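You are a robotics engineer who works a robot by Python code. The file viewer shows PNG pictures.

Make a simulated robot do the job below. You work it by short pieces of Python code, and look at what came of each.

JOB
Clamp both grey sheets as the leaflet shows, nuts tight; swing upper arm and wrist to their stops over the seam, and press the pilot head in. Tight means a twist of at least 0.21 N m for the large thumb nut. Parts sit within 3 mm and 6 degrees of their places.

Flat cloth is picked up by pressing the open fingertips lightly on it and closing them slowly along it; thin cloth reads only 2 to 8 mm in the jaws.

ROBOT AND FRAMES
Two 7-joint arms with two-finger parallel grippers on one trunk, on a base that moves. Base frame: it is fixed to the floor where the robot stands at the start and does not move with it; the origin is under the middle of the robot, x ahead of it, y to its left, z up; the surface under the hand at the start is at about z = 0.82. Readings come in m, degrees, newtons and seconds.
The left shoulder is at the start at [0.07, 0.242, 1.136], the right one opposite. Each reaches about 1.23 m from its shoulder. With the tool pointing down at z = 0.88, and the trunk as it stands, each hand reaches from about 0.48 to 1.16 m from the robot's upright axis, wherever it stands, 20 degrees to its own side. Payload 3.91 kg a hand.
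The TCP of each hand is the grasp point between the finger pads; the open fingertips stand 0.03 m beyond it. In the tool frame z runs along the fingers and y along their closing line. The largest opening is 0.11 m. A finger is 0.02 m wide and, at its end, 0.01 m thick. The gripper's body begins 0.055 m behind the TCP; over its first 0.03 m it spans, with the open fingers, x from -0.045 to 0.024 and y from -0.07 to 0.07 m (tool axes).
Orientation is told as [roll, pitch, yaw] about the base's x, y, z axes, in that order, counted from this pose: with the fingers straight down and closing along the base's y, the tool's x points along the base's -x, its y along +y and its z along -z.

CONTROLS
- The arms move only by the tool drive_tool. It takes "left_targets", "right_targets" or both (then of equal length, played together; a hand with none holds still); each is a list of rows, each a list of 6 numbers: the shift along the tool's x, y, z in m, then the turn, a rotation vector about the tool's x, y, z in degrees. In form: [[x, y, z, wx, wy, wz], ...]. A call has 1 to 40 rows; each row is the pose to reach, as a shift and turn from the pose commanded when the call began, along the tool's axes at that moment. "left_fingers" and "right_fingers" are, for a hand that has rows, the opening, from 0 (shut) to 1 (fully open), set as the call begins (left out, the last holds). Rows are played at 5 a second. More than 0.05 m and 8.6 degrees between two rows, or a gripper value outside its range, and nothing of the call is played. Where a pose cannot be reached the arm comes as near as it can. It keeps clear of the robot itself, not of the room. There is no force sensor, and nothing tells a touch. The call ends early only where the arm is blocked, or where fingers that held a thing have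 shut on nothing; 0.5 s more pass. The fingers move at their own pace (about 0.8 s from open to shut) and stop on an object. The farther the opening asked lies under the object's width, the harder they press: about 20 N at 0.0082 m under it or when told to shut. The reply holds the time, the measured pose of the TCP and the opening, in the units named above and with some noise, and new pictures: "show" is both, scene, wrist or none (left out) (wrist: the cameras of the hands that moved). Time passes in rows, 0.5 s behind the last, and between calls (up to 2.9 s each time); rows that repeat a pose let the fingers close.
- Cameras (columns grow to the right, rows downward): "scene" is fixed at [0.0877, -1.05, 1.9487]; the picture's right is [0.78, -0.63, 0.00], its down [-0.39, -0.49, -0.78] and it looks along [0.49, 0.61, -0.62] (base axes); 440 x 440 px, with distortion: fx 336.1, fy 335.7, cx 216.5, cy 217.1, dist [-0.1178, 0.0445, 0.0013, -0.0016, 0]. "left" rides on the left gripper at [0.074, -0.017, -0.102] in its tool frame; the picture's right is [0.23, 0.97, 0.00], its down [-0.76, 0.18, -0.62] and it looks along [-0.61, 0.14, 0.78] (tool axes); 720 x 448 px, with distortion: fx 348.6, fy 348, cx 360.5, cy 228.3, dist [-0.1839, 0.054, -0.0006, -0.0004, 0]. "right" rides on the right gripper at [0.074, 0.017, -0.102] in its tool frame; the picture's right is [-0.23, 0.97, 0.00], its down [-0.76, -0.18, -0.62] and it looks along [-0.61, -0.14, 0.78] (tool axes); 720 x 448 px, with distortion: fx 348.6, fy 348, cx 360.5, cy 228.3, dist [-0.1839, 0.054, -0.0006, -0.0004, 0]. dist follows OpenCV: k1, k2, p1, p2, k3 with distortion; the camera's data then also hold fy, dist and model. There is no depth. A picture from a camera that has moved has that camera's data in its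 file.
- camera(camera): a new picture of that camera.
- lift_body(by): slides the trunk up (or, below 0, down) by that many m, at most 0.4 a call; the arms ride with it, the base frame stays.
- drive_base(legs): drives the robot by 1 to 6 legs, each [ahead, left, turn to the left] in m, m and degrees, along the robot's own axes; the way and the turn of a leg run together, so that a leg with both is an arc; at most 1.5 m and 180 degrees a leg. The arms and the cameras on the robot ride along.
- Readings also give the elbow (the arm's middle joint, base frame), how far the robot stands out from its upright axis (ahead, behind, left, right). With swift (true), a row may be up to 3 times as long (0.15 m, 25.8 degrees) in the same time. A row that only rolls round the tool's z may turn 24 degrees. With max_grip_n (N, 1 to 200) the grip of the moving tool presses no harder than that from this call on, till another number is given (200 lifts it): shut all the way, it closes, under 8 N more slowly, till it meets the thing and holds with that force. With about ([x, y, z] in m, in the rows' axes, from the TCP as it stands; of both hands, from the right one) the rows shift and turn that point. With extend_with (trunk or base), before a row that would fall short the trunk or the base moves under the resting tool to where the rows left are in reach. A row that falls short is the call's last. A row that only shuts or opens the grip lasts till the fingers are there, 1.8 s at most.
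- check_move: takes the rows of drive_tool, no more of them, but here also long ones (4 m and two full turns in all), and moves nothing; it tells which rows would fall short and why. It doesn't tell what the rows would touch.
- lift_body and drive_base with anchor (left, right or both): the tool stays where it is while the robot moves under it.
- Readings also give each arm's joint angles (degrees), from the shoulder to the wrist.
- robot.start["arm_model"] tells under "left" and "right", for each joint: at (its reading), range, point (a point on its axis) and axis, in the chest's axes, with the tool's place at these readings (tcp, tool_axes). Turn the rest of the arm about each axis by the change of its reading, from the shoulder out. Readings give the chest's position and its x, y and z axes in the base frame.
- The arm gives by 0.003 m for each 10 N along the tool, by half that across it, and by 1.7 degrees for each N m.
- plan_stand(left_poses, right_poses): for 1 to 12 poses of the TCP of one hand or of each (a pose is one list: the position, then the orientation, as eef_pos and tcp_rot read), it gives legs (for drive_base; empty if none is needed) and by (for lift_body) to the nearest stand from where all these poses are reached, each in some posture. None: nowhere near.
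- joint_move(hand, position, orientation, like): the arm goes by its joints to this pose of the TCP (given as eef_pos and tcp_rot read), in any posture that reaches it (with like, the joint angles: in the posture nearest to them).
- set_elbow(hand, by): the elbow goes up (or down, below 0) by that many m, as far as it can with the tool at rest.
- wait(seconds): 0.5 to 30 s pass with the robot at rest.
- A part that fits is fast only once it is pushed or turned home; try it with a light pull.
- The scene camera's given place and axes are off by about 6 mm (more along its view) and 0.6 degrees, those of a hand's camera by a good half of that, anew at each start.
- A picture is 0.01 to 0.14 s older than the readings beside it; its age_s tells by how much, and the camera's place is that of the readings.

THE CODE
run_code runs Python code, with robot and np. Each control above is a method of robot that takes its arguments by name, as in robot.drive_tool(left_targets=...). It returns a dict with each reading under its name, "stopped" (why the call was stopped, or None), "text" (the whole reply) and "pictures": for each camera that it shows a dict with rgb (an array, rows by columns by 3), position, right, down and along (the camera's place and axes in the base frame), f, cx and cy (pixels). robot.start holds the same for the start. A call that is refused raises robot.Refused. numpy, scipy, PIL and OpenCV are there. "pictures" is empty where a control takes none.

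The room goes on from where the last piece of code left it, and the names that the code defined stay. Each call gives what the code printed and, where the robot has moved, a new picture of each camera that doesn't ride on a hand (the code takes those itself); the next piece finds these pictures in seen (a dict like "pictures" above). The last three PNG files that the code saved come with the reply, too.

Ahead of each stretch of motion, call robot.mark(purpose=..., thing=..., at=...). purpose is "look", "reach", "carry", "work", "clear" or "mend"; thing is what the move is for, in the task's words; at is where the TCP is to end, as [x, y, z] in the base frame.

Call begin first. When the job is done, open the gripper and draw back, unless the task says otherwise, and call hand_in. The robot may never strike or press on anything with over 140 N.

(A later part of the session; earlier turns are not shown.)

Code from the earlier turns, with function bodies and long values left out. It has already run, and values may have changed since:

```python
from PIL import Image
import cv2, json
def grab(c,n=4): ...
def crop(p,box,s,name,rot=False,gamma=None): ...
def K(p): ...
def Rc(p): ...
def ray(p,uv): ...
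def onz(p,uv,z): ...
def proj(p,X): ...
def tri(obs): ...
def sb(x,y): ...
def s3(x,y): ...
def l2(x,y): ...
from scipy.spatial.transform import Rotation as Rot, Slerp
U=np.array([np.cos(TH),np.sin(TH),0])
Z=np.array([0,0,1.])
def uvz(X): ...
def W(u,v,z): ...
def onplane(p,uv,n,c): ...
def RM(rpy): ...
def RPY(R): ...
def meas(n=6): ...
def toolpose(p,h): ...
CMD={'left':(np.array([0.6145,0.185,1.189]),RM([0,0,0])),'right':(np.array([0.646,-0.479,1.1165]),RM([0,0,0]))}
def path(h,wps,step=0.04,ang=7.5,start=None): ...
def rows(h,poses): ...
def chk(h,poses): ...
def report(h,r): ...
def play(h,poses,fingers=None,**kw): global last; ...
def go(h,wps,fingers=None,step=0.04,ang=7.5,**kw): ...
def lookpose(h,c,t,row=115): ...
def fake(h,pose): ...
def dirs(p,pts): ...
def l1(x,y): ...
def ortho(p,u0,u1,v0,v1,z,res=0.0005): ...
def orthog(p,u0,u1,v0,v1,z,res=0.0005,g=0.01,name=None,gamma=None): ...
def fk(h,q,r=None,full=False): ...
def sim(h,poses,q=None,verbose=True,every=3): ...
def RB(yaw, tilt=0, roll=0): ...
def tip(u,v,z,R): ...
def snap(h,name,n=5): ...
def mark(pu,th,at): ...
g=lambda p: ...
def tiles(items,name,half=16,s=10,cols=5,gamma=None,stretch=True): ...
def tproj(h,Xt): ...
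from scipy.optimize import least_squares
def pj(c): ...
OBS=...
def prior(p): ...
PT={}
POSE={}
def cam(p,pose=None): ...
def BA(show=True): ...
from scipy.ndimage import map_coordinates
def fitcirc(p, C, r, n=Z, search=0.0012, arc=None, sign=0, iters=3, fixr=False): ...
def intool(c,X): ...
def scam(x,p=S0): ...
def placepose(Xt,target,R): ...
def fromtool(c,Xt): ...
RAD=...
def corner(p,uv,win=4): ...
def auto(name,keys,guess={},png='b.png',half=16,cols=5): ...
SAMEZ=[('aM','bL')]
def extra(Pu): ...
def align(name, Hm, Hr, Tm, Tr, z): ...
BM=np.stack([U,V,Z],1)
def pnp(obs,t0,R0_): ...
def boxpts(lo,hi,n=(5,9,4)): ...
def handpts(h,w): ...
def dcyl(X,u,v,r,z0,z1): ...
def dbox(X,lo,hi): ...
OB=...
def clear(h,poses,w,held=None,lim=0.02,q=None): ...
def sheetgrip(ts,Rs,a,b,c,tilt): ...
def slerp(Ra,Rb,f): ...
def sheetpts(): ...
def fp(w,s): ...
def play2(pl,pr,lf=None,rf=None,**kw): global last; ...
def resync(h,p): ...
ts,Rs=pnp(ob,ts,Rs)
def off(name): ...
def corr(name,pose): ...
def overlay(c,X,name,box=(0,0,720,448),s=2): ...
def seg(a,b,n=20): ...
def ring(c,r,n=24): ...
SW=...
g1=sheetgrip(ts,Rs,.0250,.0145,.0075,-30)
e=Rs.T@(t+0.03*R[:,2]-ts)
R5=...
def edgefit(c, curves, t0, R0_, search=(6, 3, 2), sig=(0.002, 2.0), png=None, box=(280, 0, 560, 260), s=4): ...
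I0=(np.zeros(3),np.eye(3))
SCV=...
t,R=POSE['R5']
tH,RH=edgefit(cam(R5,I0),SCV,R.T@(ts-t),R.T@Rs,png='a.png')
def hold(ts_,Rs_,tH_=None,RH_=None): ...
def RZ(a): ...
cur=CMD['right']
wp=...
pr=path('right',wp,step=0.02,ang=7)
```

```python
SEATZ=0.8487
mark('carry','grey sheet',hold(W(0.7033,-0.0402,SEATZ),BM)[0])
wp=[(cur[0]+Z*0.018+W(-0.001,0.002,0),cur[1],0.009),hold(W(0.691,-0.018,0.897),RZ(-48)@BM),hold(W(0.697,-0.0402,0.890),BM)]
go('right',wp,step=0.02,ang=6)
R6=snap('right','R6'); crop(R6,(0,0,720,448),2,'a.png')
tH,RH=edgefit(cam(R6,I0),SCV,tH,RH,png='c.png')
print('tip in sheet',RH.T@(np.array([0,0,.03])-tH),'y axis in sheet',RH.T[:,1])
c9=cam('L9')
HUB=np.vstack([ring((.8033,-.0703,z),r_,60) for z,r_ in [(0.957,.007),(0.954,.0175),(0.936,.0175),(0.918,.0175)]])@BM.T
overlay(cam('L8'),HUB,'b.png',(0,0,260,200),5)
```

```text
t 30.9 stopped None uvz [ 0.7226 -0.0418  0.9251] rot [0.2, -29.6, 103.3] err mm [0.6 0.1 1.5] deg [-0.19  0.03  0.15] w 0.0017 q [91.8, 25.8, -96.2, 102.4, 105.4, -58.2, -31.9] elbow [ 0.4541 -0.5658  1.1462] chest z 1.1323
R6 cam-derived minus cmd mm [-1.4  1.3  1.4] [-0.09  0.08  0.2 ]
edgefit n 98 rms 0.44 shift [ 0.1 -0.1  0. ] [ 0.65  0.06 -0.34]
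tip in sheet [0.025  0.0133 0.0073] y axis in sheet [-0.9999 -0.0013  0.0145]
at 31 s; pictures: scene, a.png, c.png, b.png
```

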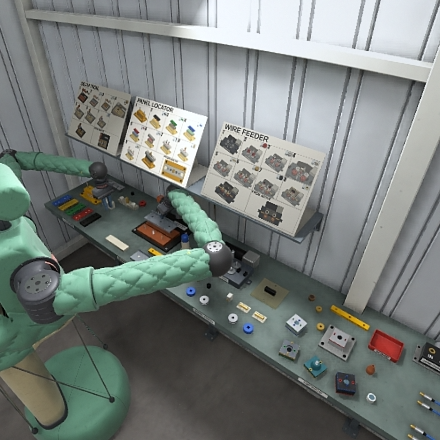

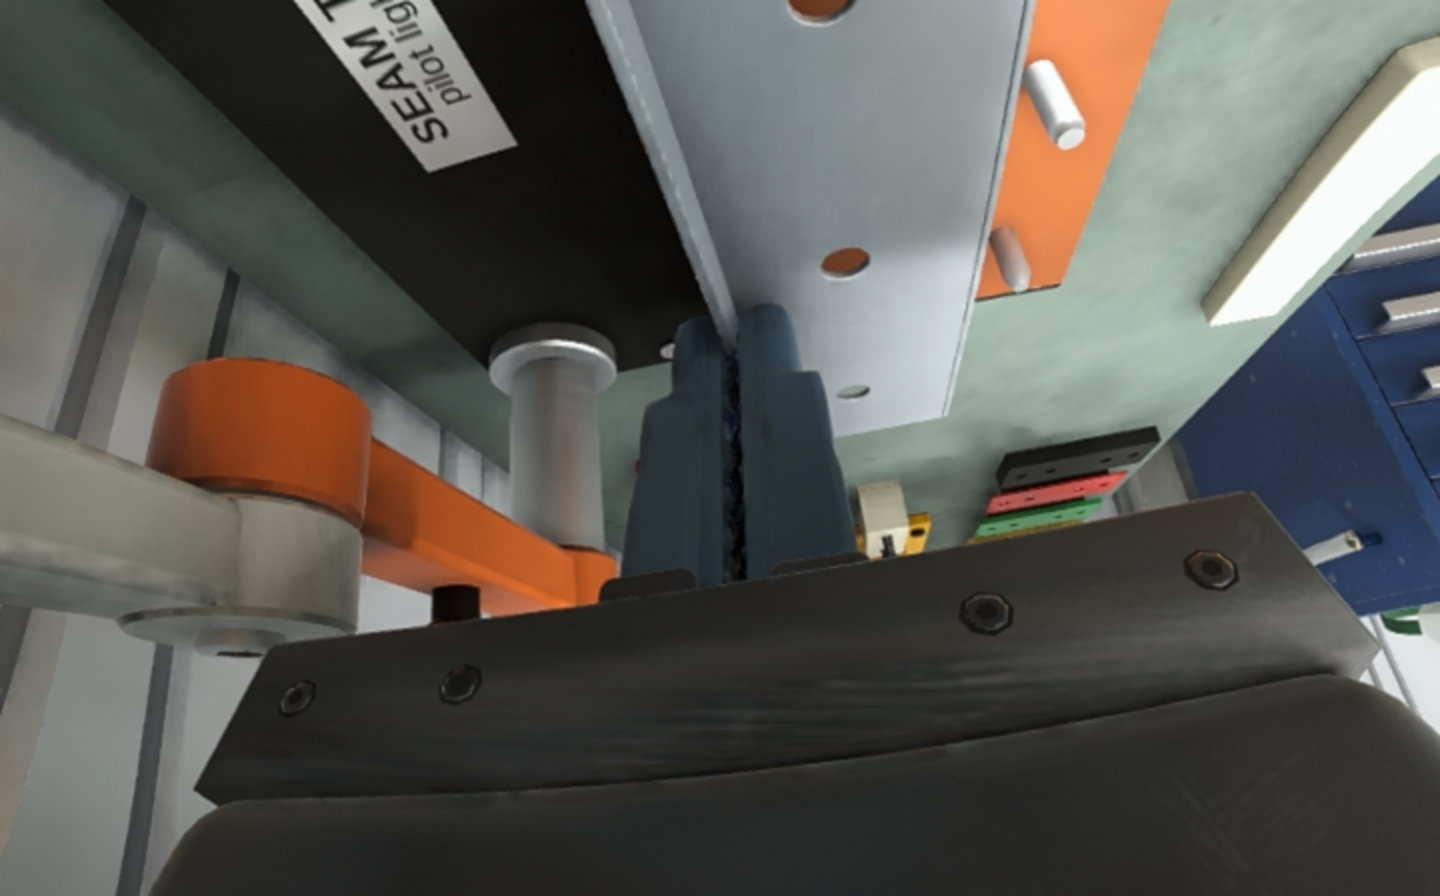

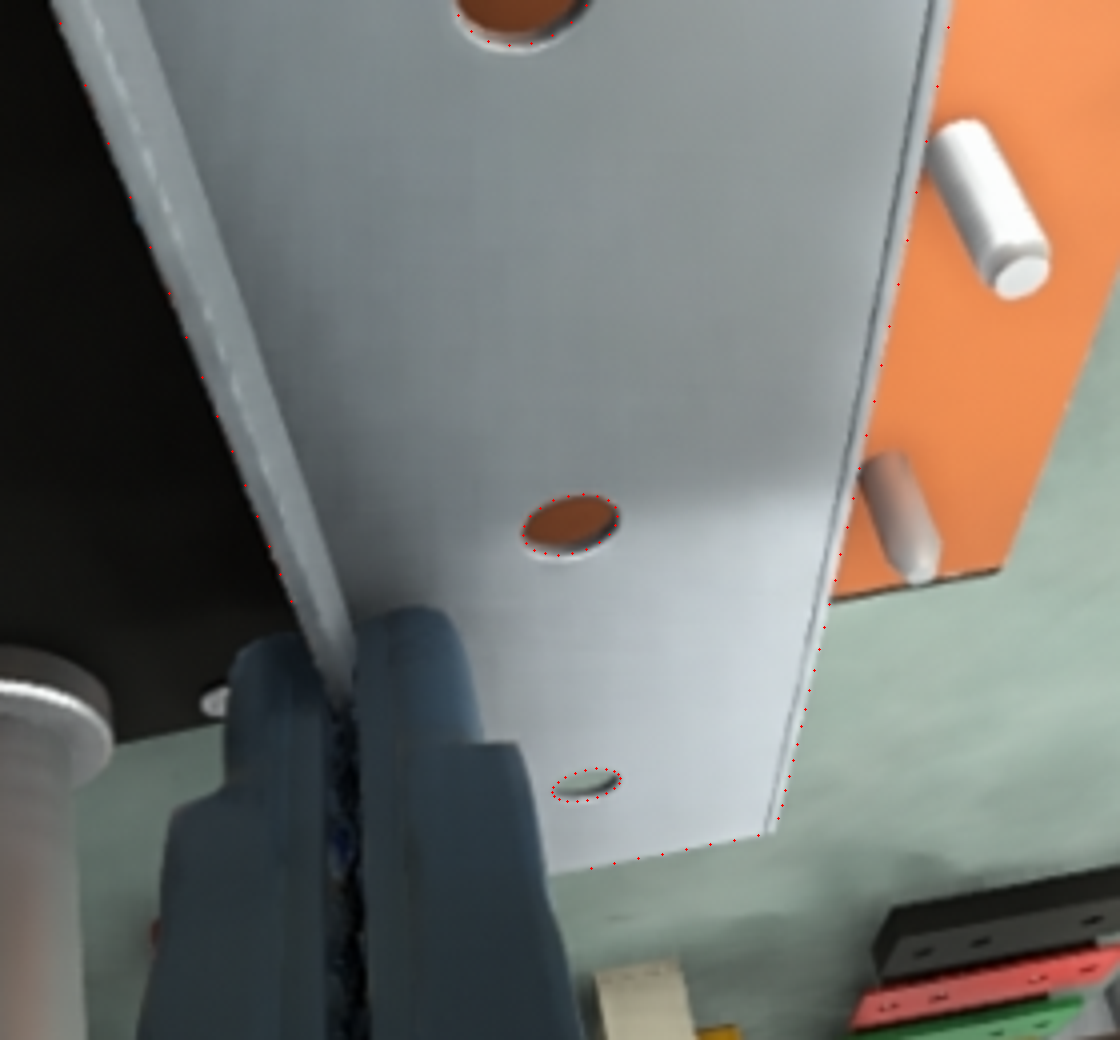

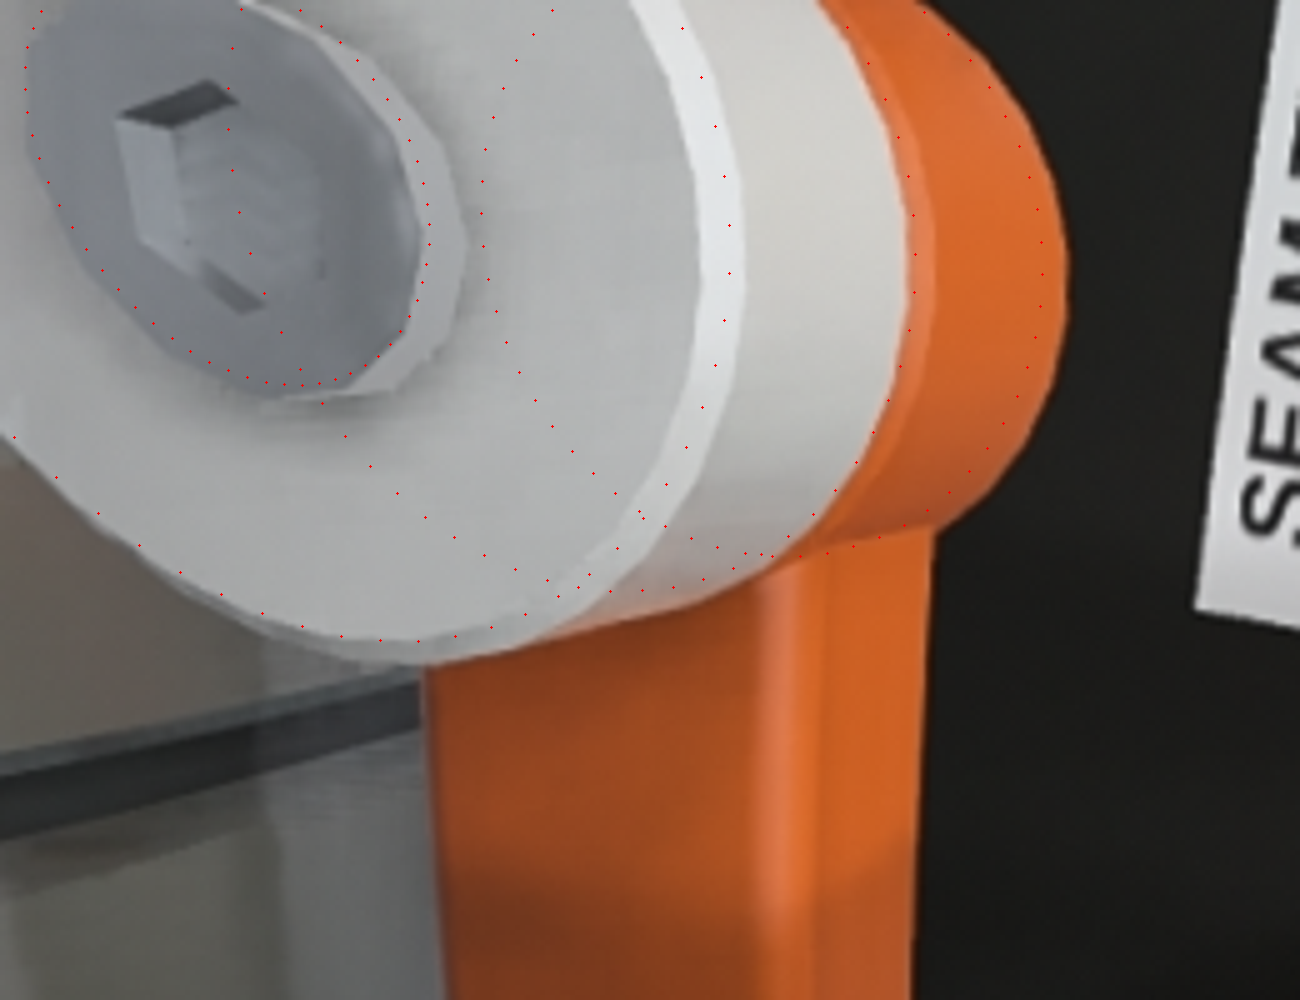

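```python
OB['hub']=(dcyl,(.8033,-.0703,.019,.917,.958))
auto('R6',['sF','cFL'],{'sF':l2(1071,138),'cFL':l2(1061,285)}); BA(show=False)
def held(name):
    t,R=POSE[name]; a,b=t+R@tH,R@RH; print('held',uvz(a),'ZYX',np.round(Rot.from_matrix(JR.T@b).as_euler('ZYX',degrees=True),2),'| sB',uvz(PT['sB']),'sF',uvz(PT['sF'])); return a,b
d=PT['pBL']+PT['pFL']-PT['pBR']-PT['pFR']; JR=RZ(np.degrees(np.arctan2(d[1],d[0]))-90); print(np.degrees(np.arctan2(d[1],d[0]))-90)
held('R6')
def over(k,z): return np.array([PT[k][0],PT[k][1],z])
RY=lambda a:Rot.from_euler('y',a,degrees=True).as_matrix()
go('right',[corr('R6',hold(over('sB',0.8735)-U*0.0003,JR@RY(-1.5)))],step=0.007)
R7=snap('right','R7'); 
auto('R7',['sF','cFL']); BA(show=False); held('R7')
overlay(cam('R7'),np.vstack([ring(PT[k],RAD[k],12) for k in ['sF','sB','pFL','pBL','pBR','pFR']]),'a.png',(100,0,640,340),3)
```

```text
sF [535.1  69. ] d [2.6 1.7] r 3.02
cFL [529.9 141.9] d [0.3 1.5]
cost 17.6 big {}
left [ 1.66 -2.47  1.87] [0.05 0.04 0.04]
right [ 0.32 -4.18  0.69] [-0.11  0.15  0.01]
13.416261210929179
held [ 0.6973 -0.0399  0.8904] ZYX [ 0.   -0.68 -0.18] | sB [ 0.7029 -0.0402  0.8689] sF [ 0.643  -0.0403  0.8689]
t 32.5 stopped None uvz [ 0.7252 -0.0419  0.9076] rot [-0.3, -30.0, 103.5] err mm [-1.7  0.4  0.6] deg [-0.07  0.45  0.11] w 0.0017 q [90.7, 25.6, -97.0, 101.8, 104.2, -56.8, -32.7] elbow [ 0.4549 -0.5628  1.1391] chest z 1.1368
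R7 cam-derived minus cmd mm [-1.3  0.9  1.4] [-0.12  0.33  0.05]
sF [560.   97.1] d [ 2.1 -0.1] r 3.55
cFL [545.6 160.5] d [ 1.6 -0.4]
cost 18.2 big {}
left [ 1.64 -2.47  1.85] [0.06 0.04 0.04]
right [ 0.36 -4.07  0.73] [-0.14  0.11  0.  ]
held [ 0.7017 -0.04    0.8738] ZYX [-0.24 -1.24  0.15] | sB [ 0.7029 -0.0402  0.8689] sF [ 0.6429 -0.0403  0.8689]
at 33 s; pictures: scene, b.png, a.png
```

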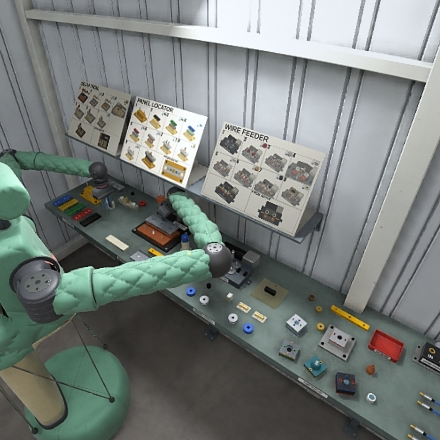

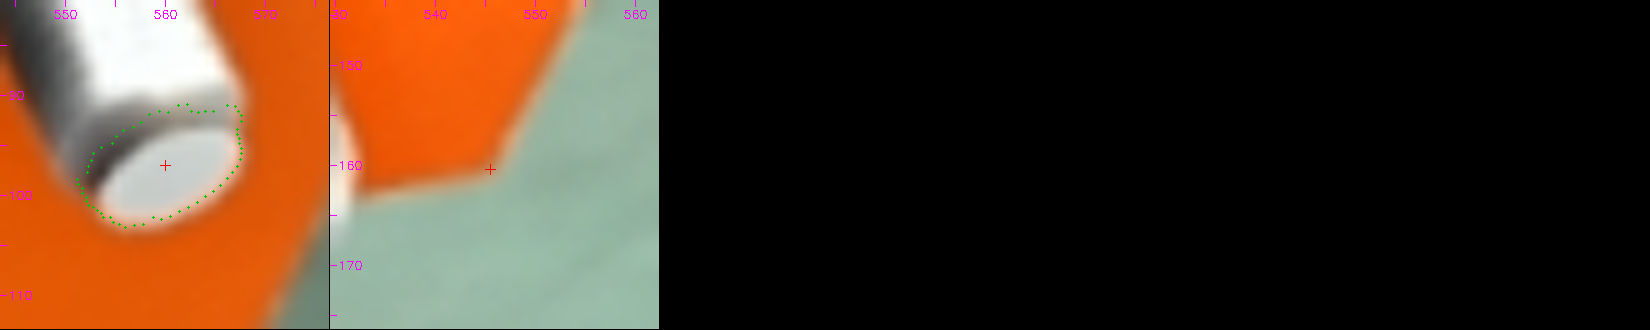

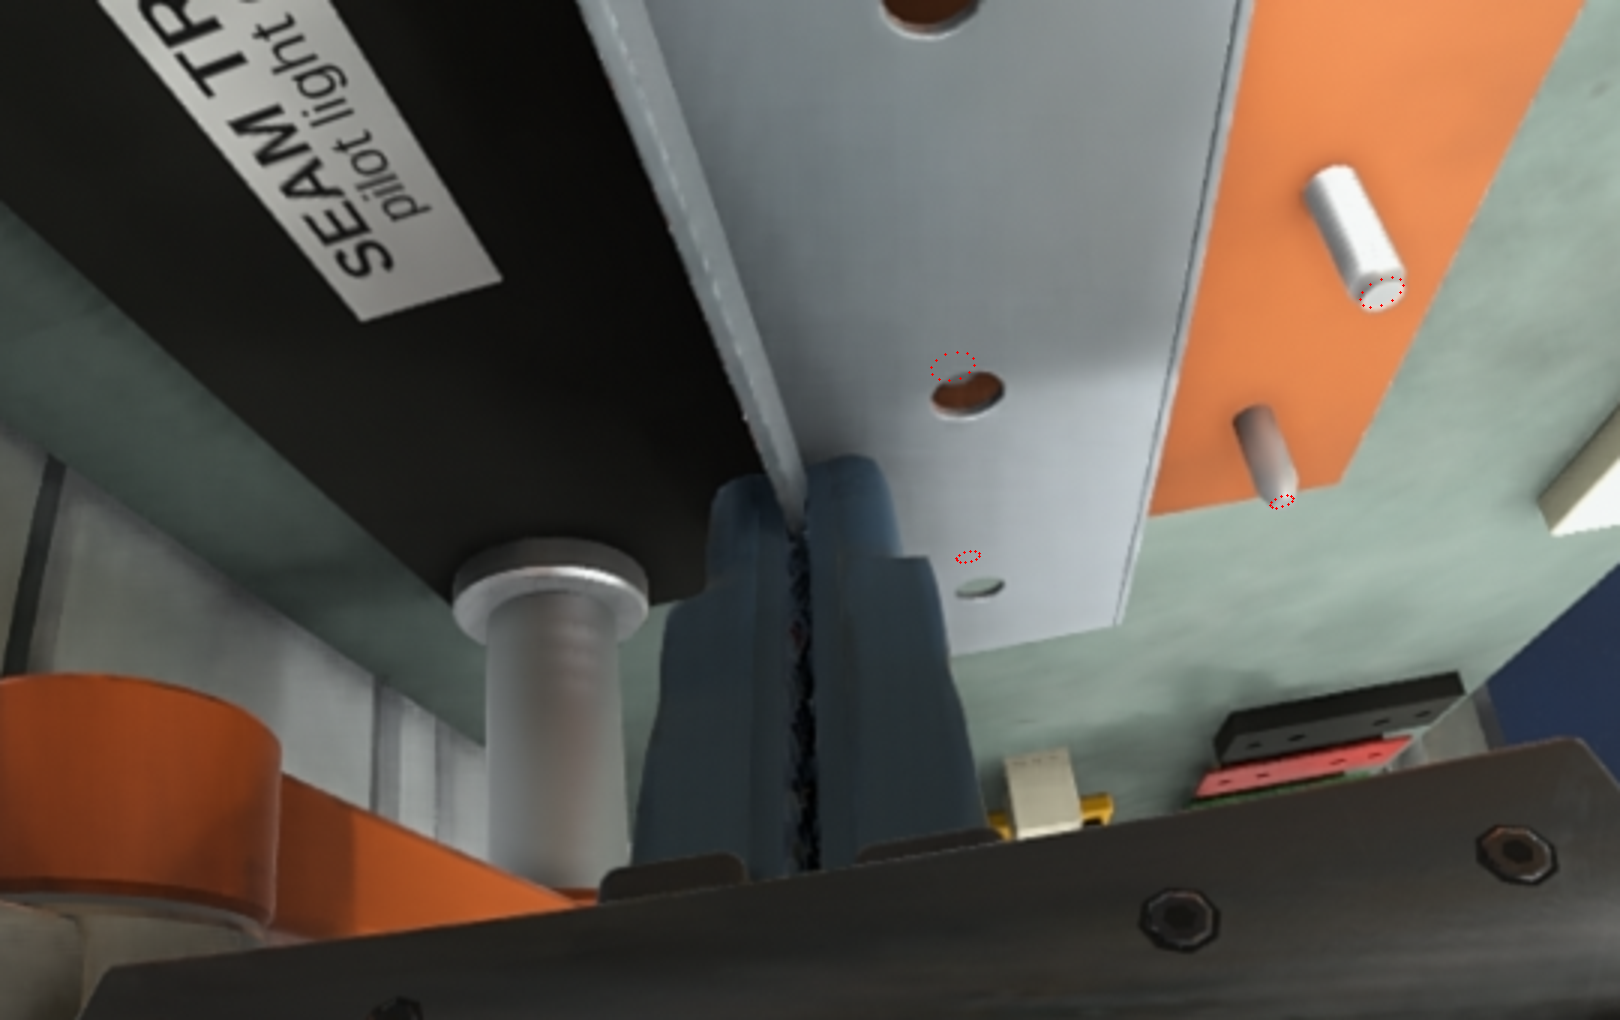

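```python
OBS['R7']['sF']=(560.4,97.9); BA(show=False)
tH,RH=edgefit(cam(R7,I0),SCV,tH,RH,search=(2,1.5),sig=(0.001,0.5)); held('R7')
go('right',[corr('R7',hold(over('sB',0.8715),JR@RY(-1.3))),corr('R7',hold(over('sB',0.8645),JR@RY(-1.3)))],step=0.004)
R8=snap('right','R8'); 
auto('R8',['sF','cFL']); BA(show=False); tH2,RH2=edgefit(cam(R8,I0),SCV[3:],tH,RH,search=(4,2)); held('R8')
overlay(cam('R8'),np.vstack([ring(PT[k],RAD[k],12) for k in ['sF','sB','pFL','pBL','pBR','pFR']]),'a.png',(100,0,640,340),3)
```

```text
cost 18.8 big {}
left [ 1.64 -2.46  1.83] [0.06 0.04 0.04]
right [ 0.47 -4.07  0.76] [-0.18  0.12  0.  ]
edgefit n 98 rms 0.37 shift [ 0.1 -0.1 -0.1] [-0.13 -0.08 -0.07]
held [ 0.7019 -0.0403  0.8737] ZYX [-0.11 -1.16  0.28] | sB [ 0.7029 -0.0402  0.869 ] sF [ 0.6429 -0.0403  0.869 ]
t 33.4 stopped None uvz [ 0.7261 -0.0426  0.9   ] rot [-0.6, -29.6, 103.7] err mm [-1.7 -0.6  2.1] deg [-0.16  0.31  0.05] w 0.0017 q [90.2, 25.6, -97.3, 101.7, 103.3, -56.4, -32.6] elbow [ 0.4592 -0.5594  1.1356] chest z 1.1368
R8 cam-derived minus cmd mm [-2.2  0.9  1.1] [ 0.01  0.12 -0.19]
sF [570.1 114. ] d [ 2.3 -0.9] r 3.04
cFL [550.2 172.3] d [ 0.4 -0.8]
cost 20.3 big {}
left [ 1.64 -2.44  1.83] [0.06 0.03 0.05]
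right [ 0.53 -4.17  0.85] [-0.21  0.16  0.01]
edgefit n 51 rms 0.16 shift [-0.1 -0.   0.1] [ 0.06 -0.06 -0.05]
held [ 0.7025 -0.04    0.8652] ZYX [ 0.02 -1.4  -0.03] | sB [ 0.7028 -0.0403  0.869 ] sF [ 0.6428 -0.0404  0.8691]
at 33 s; pictures: scene, b.png, a.png
```

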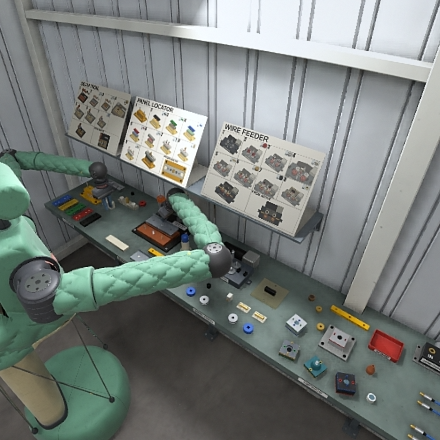

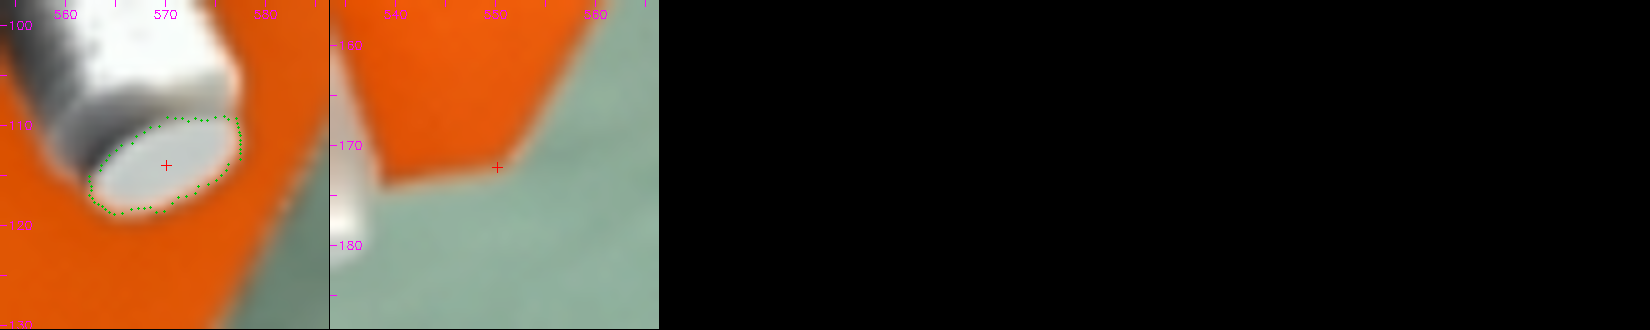

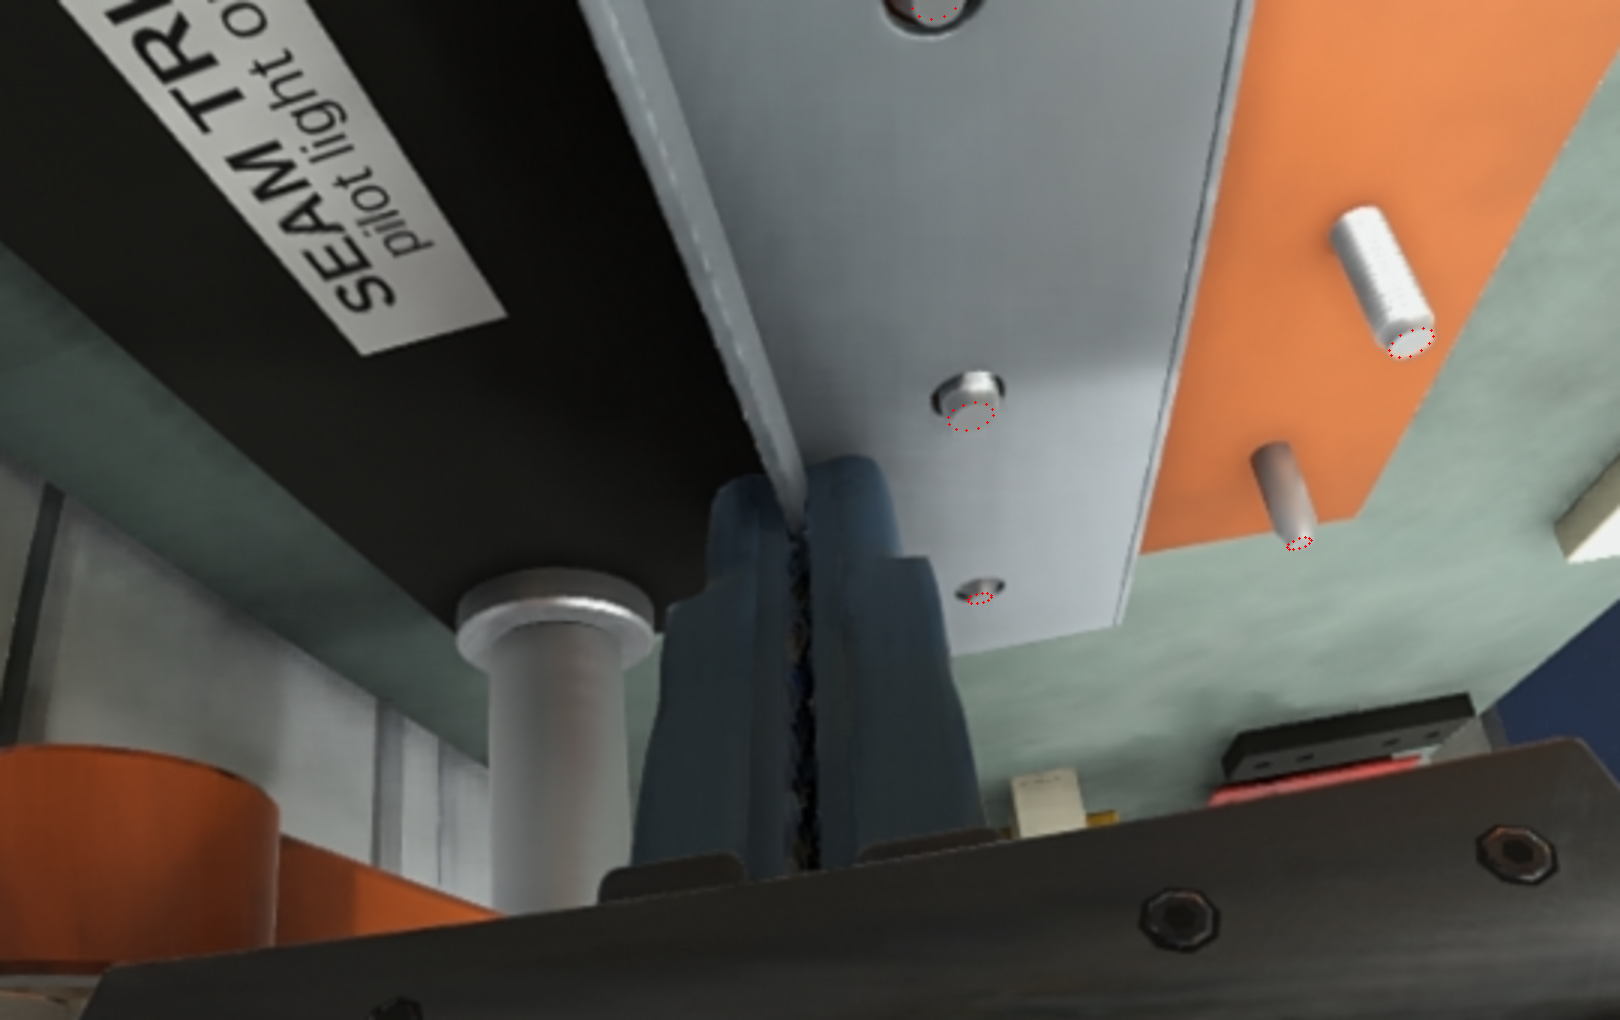

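```python
go('right',[corr('R8',hold(over('sB',0.8492)-U*0.0004,JR@RY(-1.1)))],step=0.004)
R9=snap('right','R9'); 
auto('R9',['sF','sB']); BA(show=False); tH2,RH2=edgefit(cam(R9,I0),SCV[3:],tH,RH,search=(4,2)); held('R9')
overlay(cam('R9'),over('sB',SEATZ)+SW@JR.T,'a.png',(100,0,640,340),3)
```

```text
t 34.9 stopped None uvz [ 0.7255 -0.0411  0.8838] rot [-0.6, -29.5, 103.7] err mm [-2.4  1.2  2. ] deg [-0.21 -0.01  0.07] w 0.0017 q [89.4, 25.3, -97.9, 101.4, 102.4, -55.7, -32.7] elbow [ 0.4575 -0.5617  1.1266] chest z 1.1367
R9 cam-derived minus cmd mm [-1.4  1.5  2.1] [-0.12 -0.08 -0.1 ]
sF [584.3 146.7] d [1.1 0.5] r 3.05
sB [430.8 172.7] d [1.6 0.5] r 3.03
cost 20.5 big {}
left [ 1.66 -2.43  1.81] [0.06 0.03 0.05]
right [ 0.57 -4.23  0.81] [-0.21  0.18  0.02]
edgefit n 49 rms 0.27 shift [ 0.  -0.  -0.2] [-0.08 -0.14  0.01]
held [ 0.7023 -0.04    0.8493] ZYX [-0.04 -1.32 -0.19] | sB [ 0.7027 -0.0403  0.8691] sF [ 0.6427 -0.0404  0.8691]
at 35 s; pictures: scene, b.png, a.png
```

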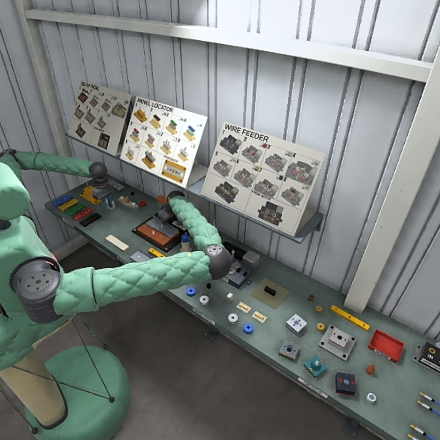

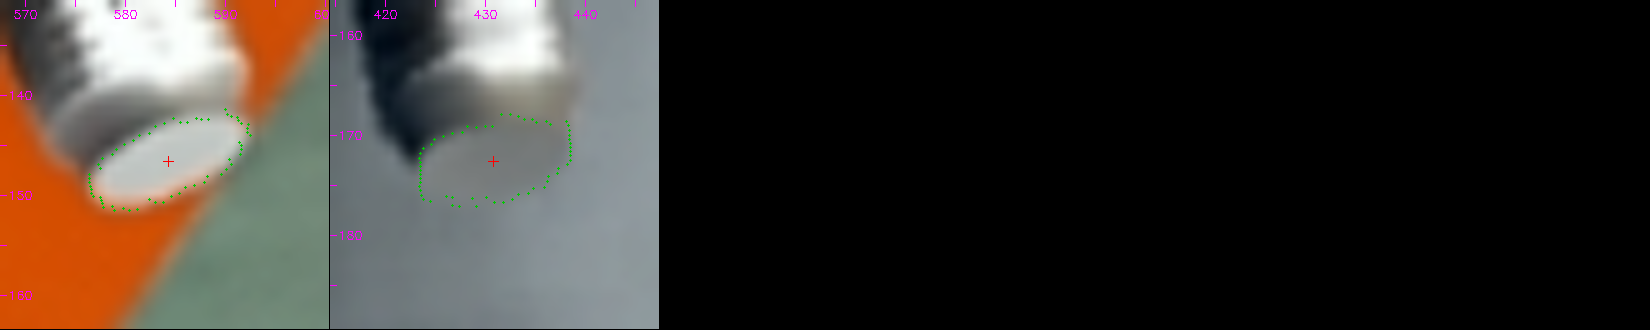

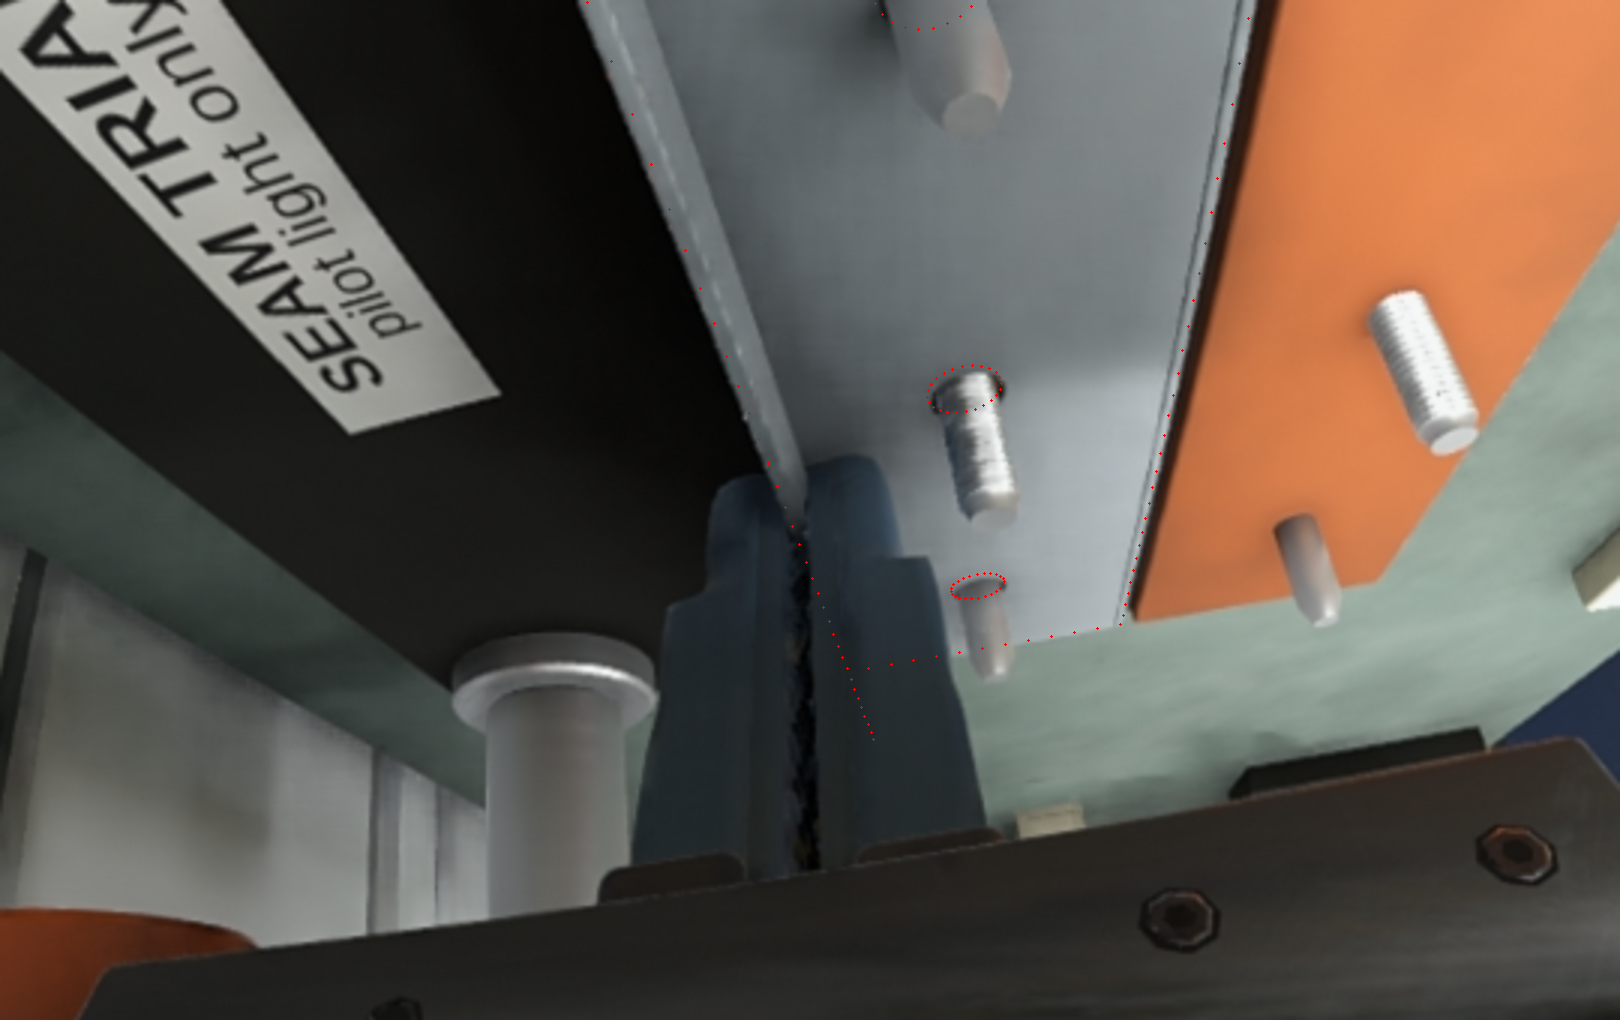

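```python
Rg=RB(90,12)
cur=CMD['right']
gb=tip(0.523,-0.1425,0.8392,Rg)
wp=[(cur[0]+Z*0.028-U*0.001,cur[1],0.014),tip(0.665,-0.06,0.90,RB(90,-20)),tip(0.535,-0.138,0.895,Rg),tip(0.523,-0.1425,0.868,Rg)]
pr=path('right',wp,step=0.035); q=clear('right',pr,0.014)
fut=path('right',[gb,tip(0.523,-0.1425,0.90,Rg),tip(0.56,-0.07,0.90,RB(0,12)),tip(0.6174,-0.049,0.895,RB(-90,12)),tip(0.6174,-0.049,0.854,RB(-90,12))],start=pr[-1])
clear('right',fut,0.002,q=q)
mark('clear','grey sheet',wp[0][0])
play('right',[cur],fingers=0.13)
R10=snap('right','R10')
mark('reach','second grey sheet',gb[0])
play('right',pr)
R11=snap('right','R11'); crop(R11,(0,0,720,448),2,'c.png')
auto('R10',['sF','sB']); BA(show=False)
overlay(cam('R10'),over('sB',SEATZ)+SW@JR.T,'a.png',(100,0,640,340),3)
PT['bM']=PT['bL']-0.06*JR[:,1];PT['bR']=PT['bL']-0.12*JR[:,1]
auto('R11',['bR','bM'])
```

```text
clear: body-hub 1@0, fing-sB 3@0, body-link2 9@0, body-link1 10@0, body-knob2 11@0, forearm-shelf 12@5, neck-shelf 13@5, fing-copper 13@0 | n 12 q [ 106.   26. -113.  127.   91.  -80.   -5.] elbow [ 0.441 -0.555  1.267]
clear: fing-copper 5@28, fing-sF 11@28, fing-bench 17@0 | n 29 q [ 114.   18. -124.  115.  107.  -46.  160.] elbow [ 0.458 -0.49   1.331]
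t 35.4 stopped None uvz [ 0.7271 -0.0419  0.8839] rot [-0.7, -29.7, 103.6] err mm [-0.8  0.3  2.1] deg [ 0.01 -0.05 -0.08] w 0.0147 q [89.2, 25.4, -97.9, 101.3, 102.4, -55.7, -32.8] elbow [ 0.4567 -0.5606  1.1246] chest z 1.1367
R10 cam-derived minus cmd mm [-1.2  1.5  1.1] [-0.03 -0.03 -0.07]
t 39.1 stopped None uvz [ 0.5215 -0.1368  0.8992] rot [-0.2, 12.1, 103.3] err mm [-1.5 -0.5  1.9] deg [-0.05 -0.21  0.14] w 0.0147 q [107.6, 25.3, -113.5, 127.9, 91.9, -80.1, -4.2] elbow [ 0.4396 -0.5594  1.2754] chest z 1.1359
R11 cam-derived minus cmd mm [-2.1  0.2  1.8] [-0.09 -0.2   0.1 ]
sF [585.1 148.2] d [-0.2  1. ] r 3.01
sB [431.9 174.2] d [0.3 1. ] r 3.0
cost 20.6 big {}
left [ 1.67 -2.43  1.79] [0.06 0.03 0.05]
right [ 0.6  -4.25  0.78] [-0.21  0.19  0.02]
bR [391.7   7.3] d [0.3 2.4] r 5.04
bM [414.1 130.1] d [-0.6  0.8] r 4.92
at 39 s; pictures: scene, c.png, a.png, b.png
```

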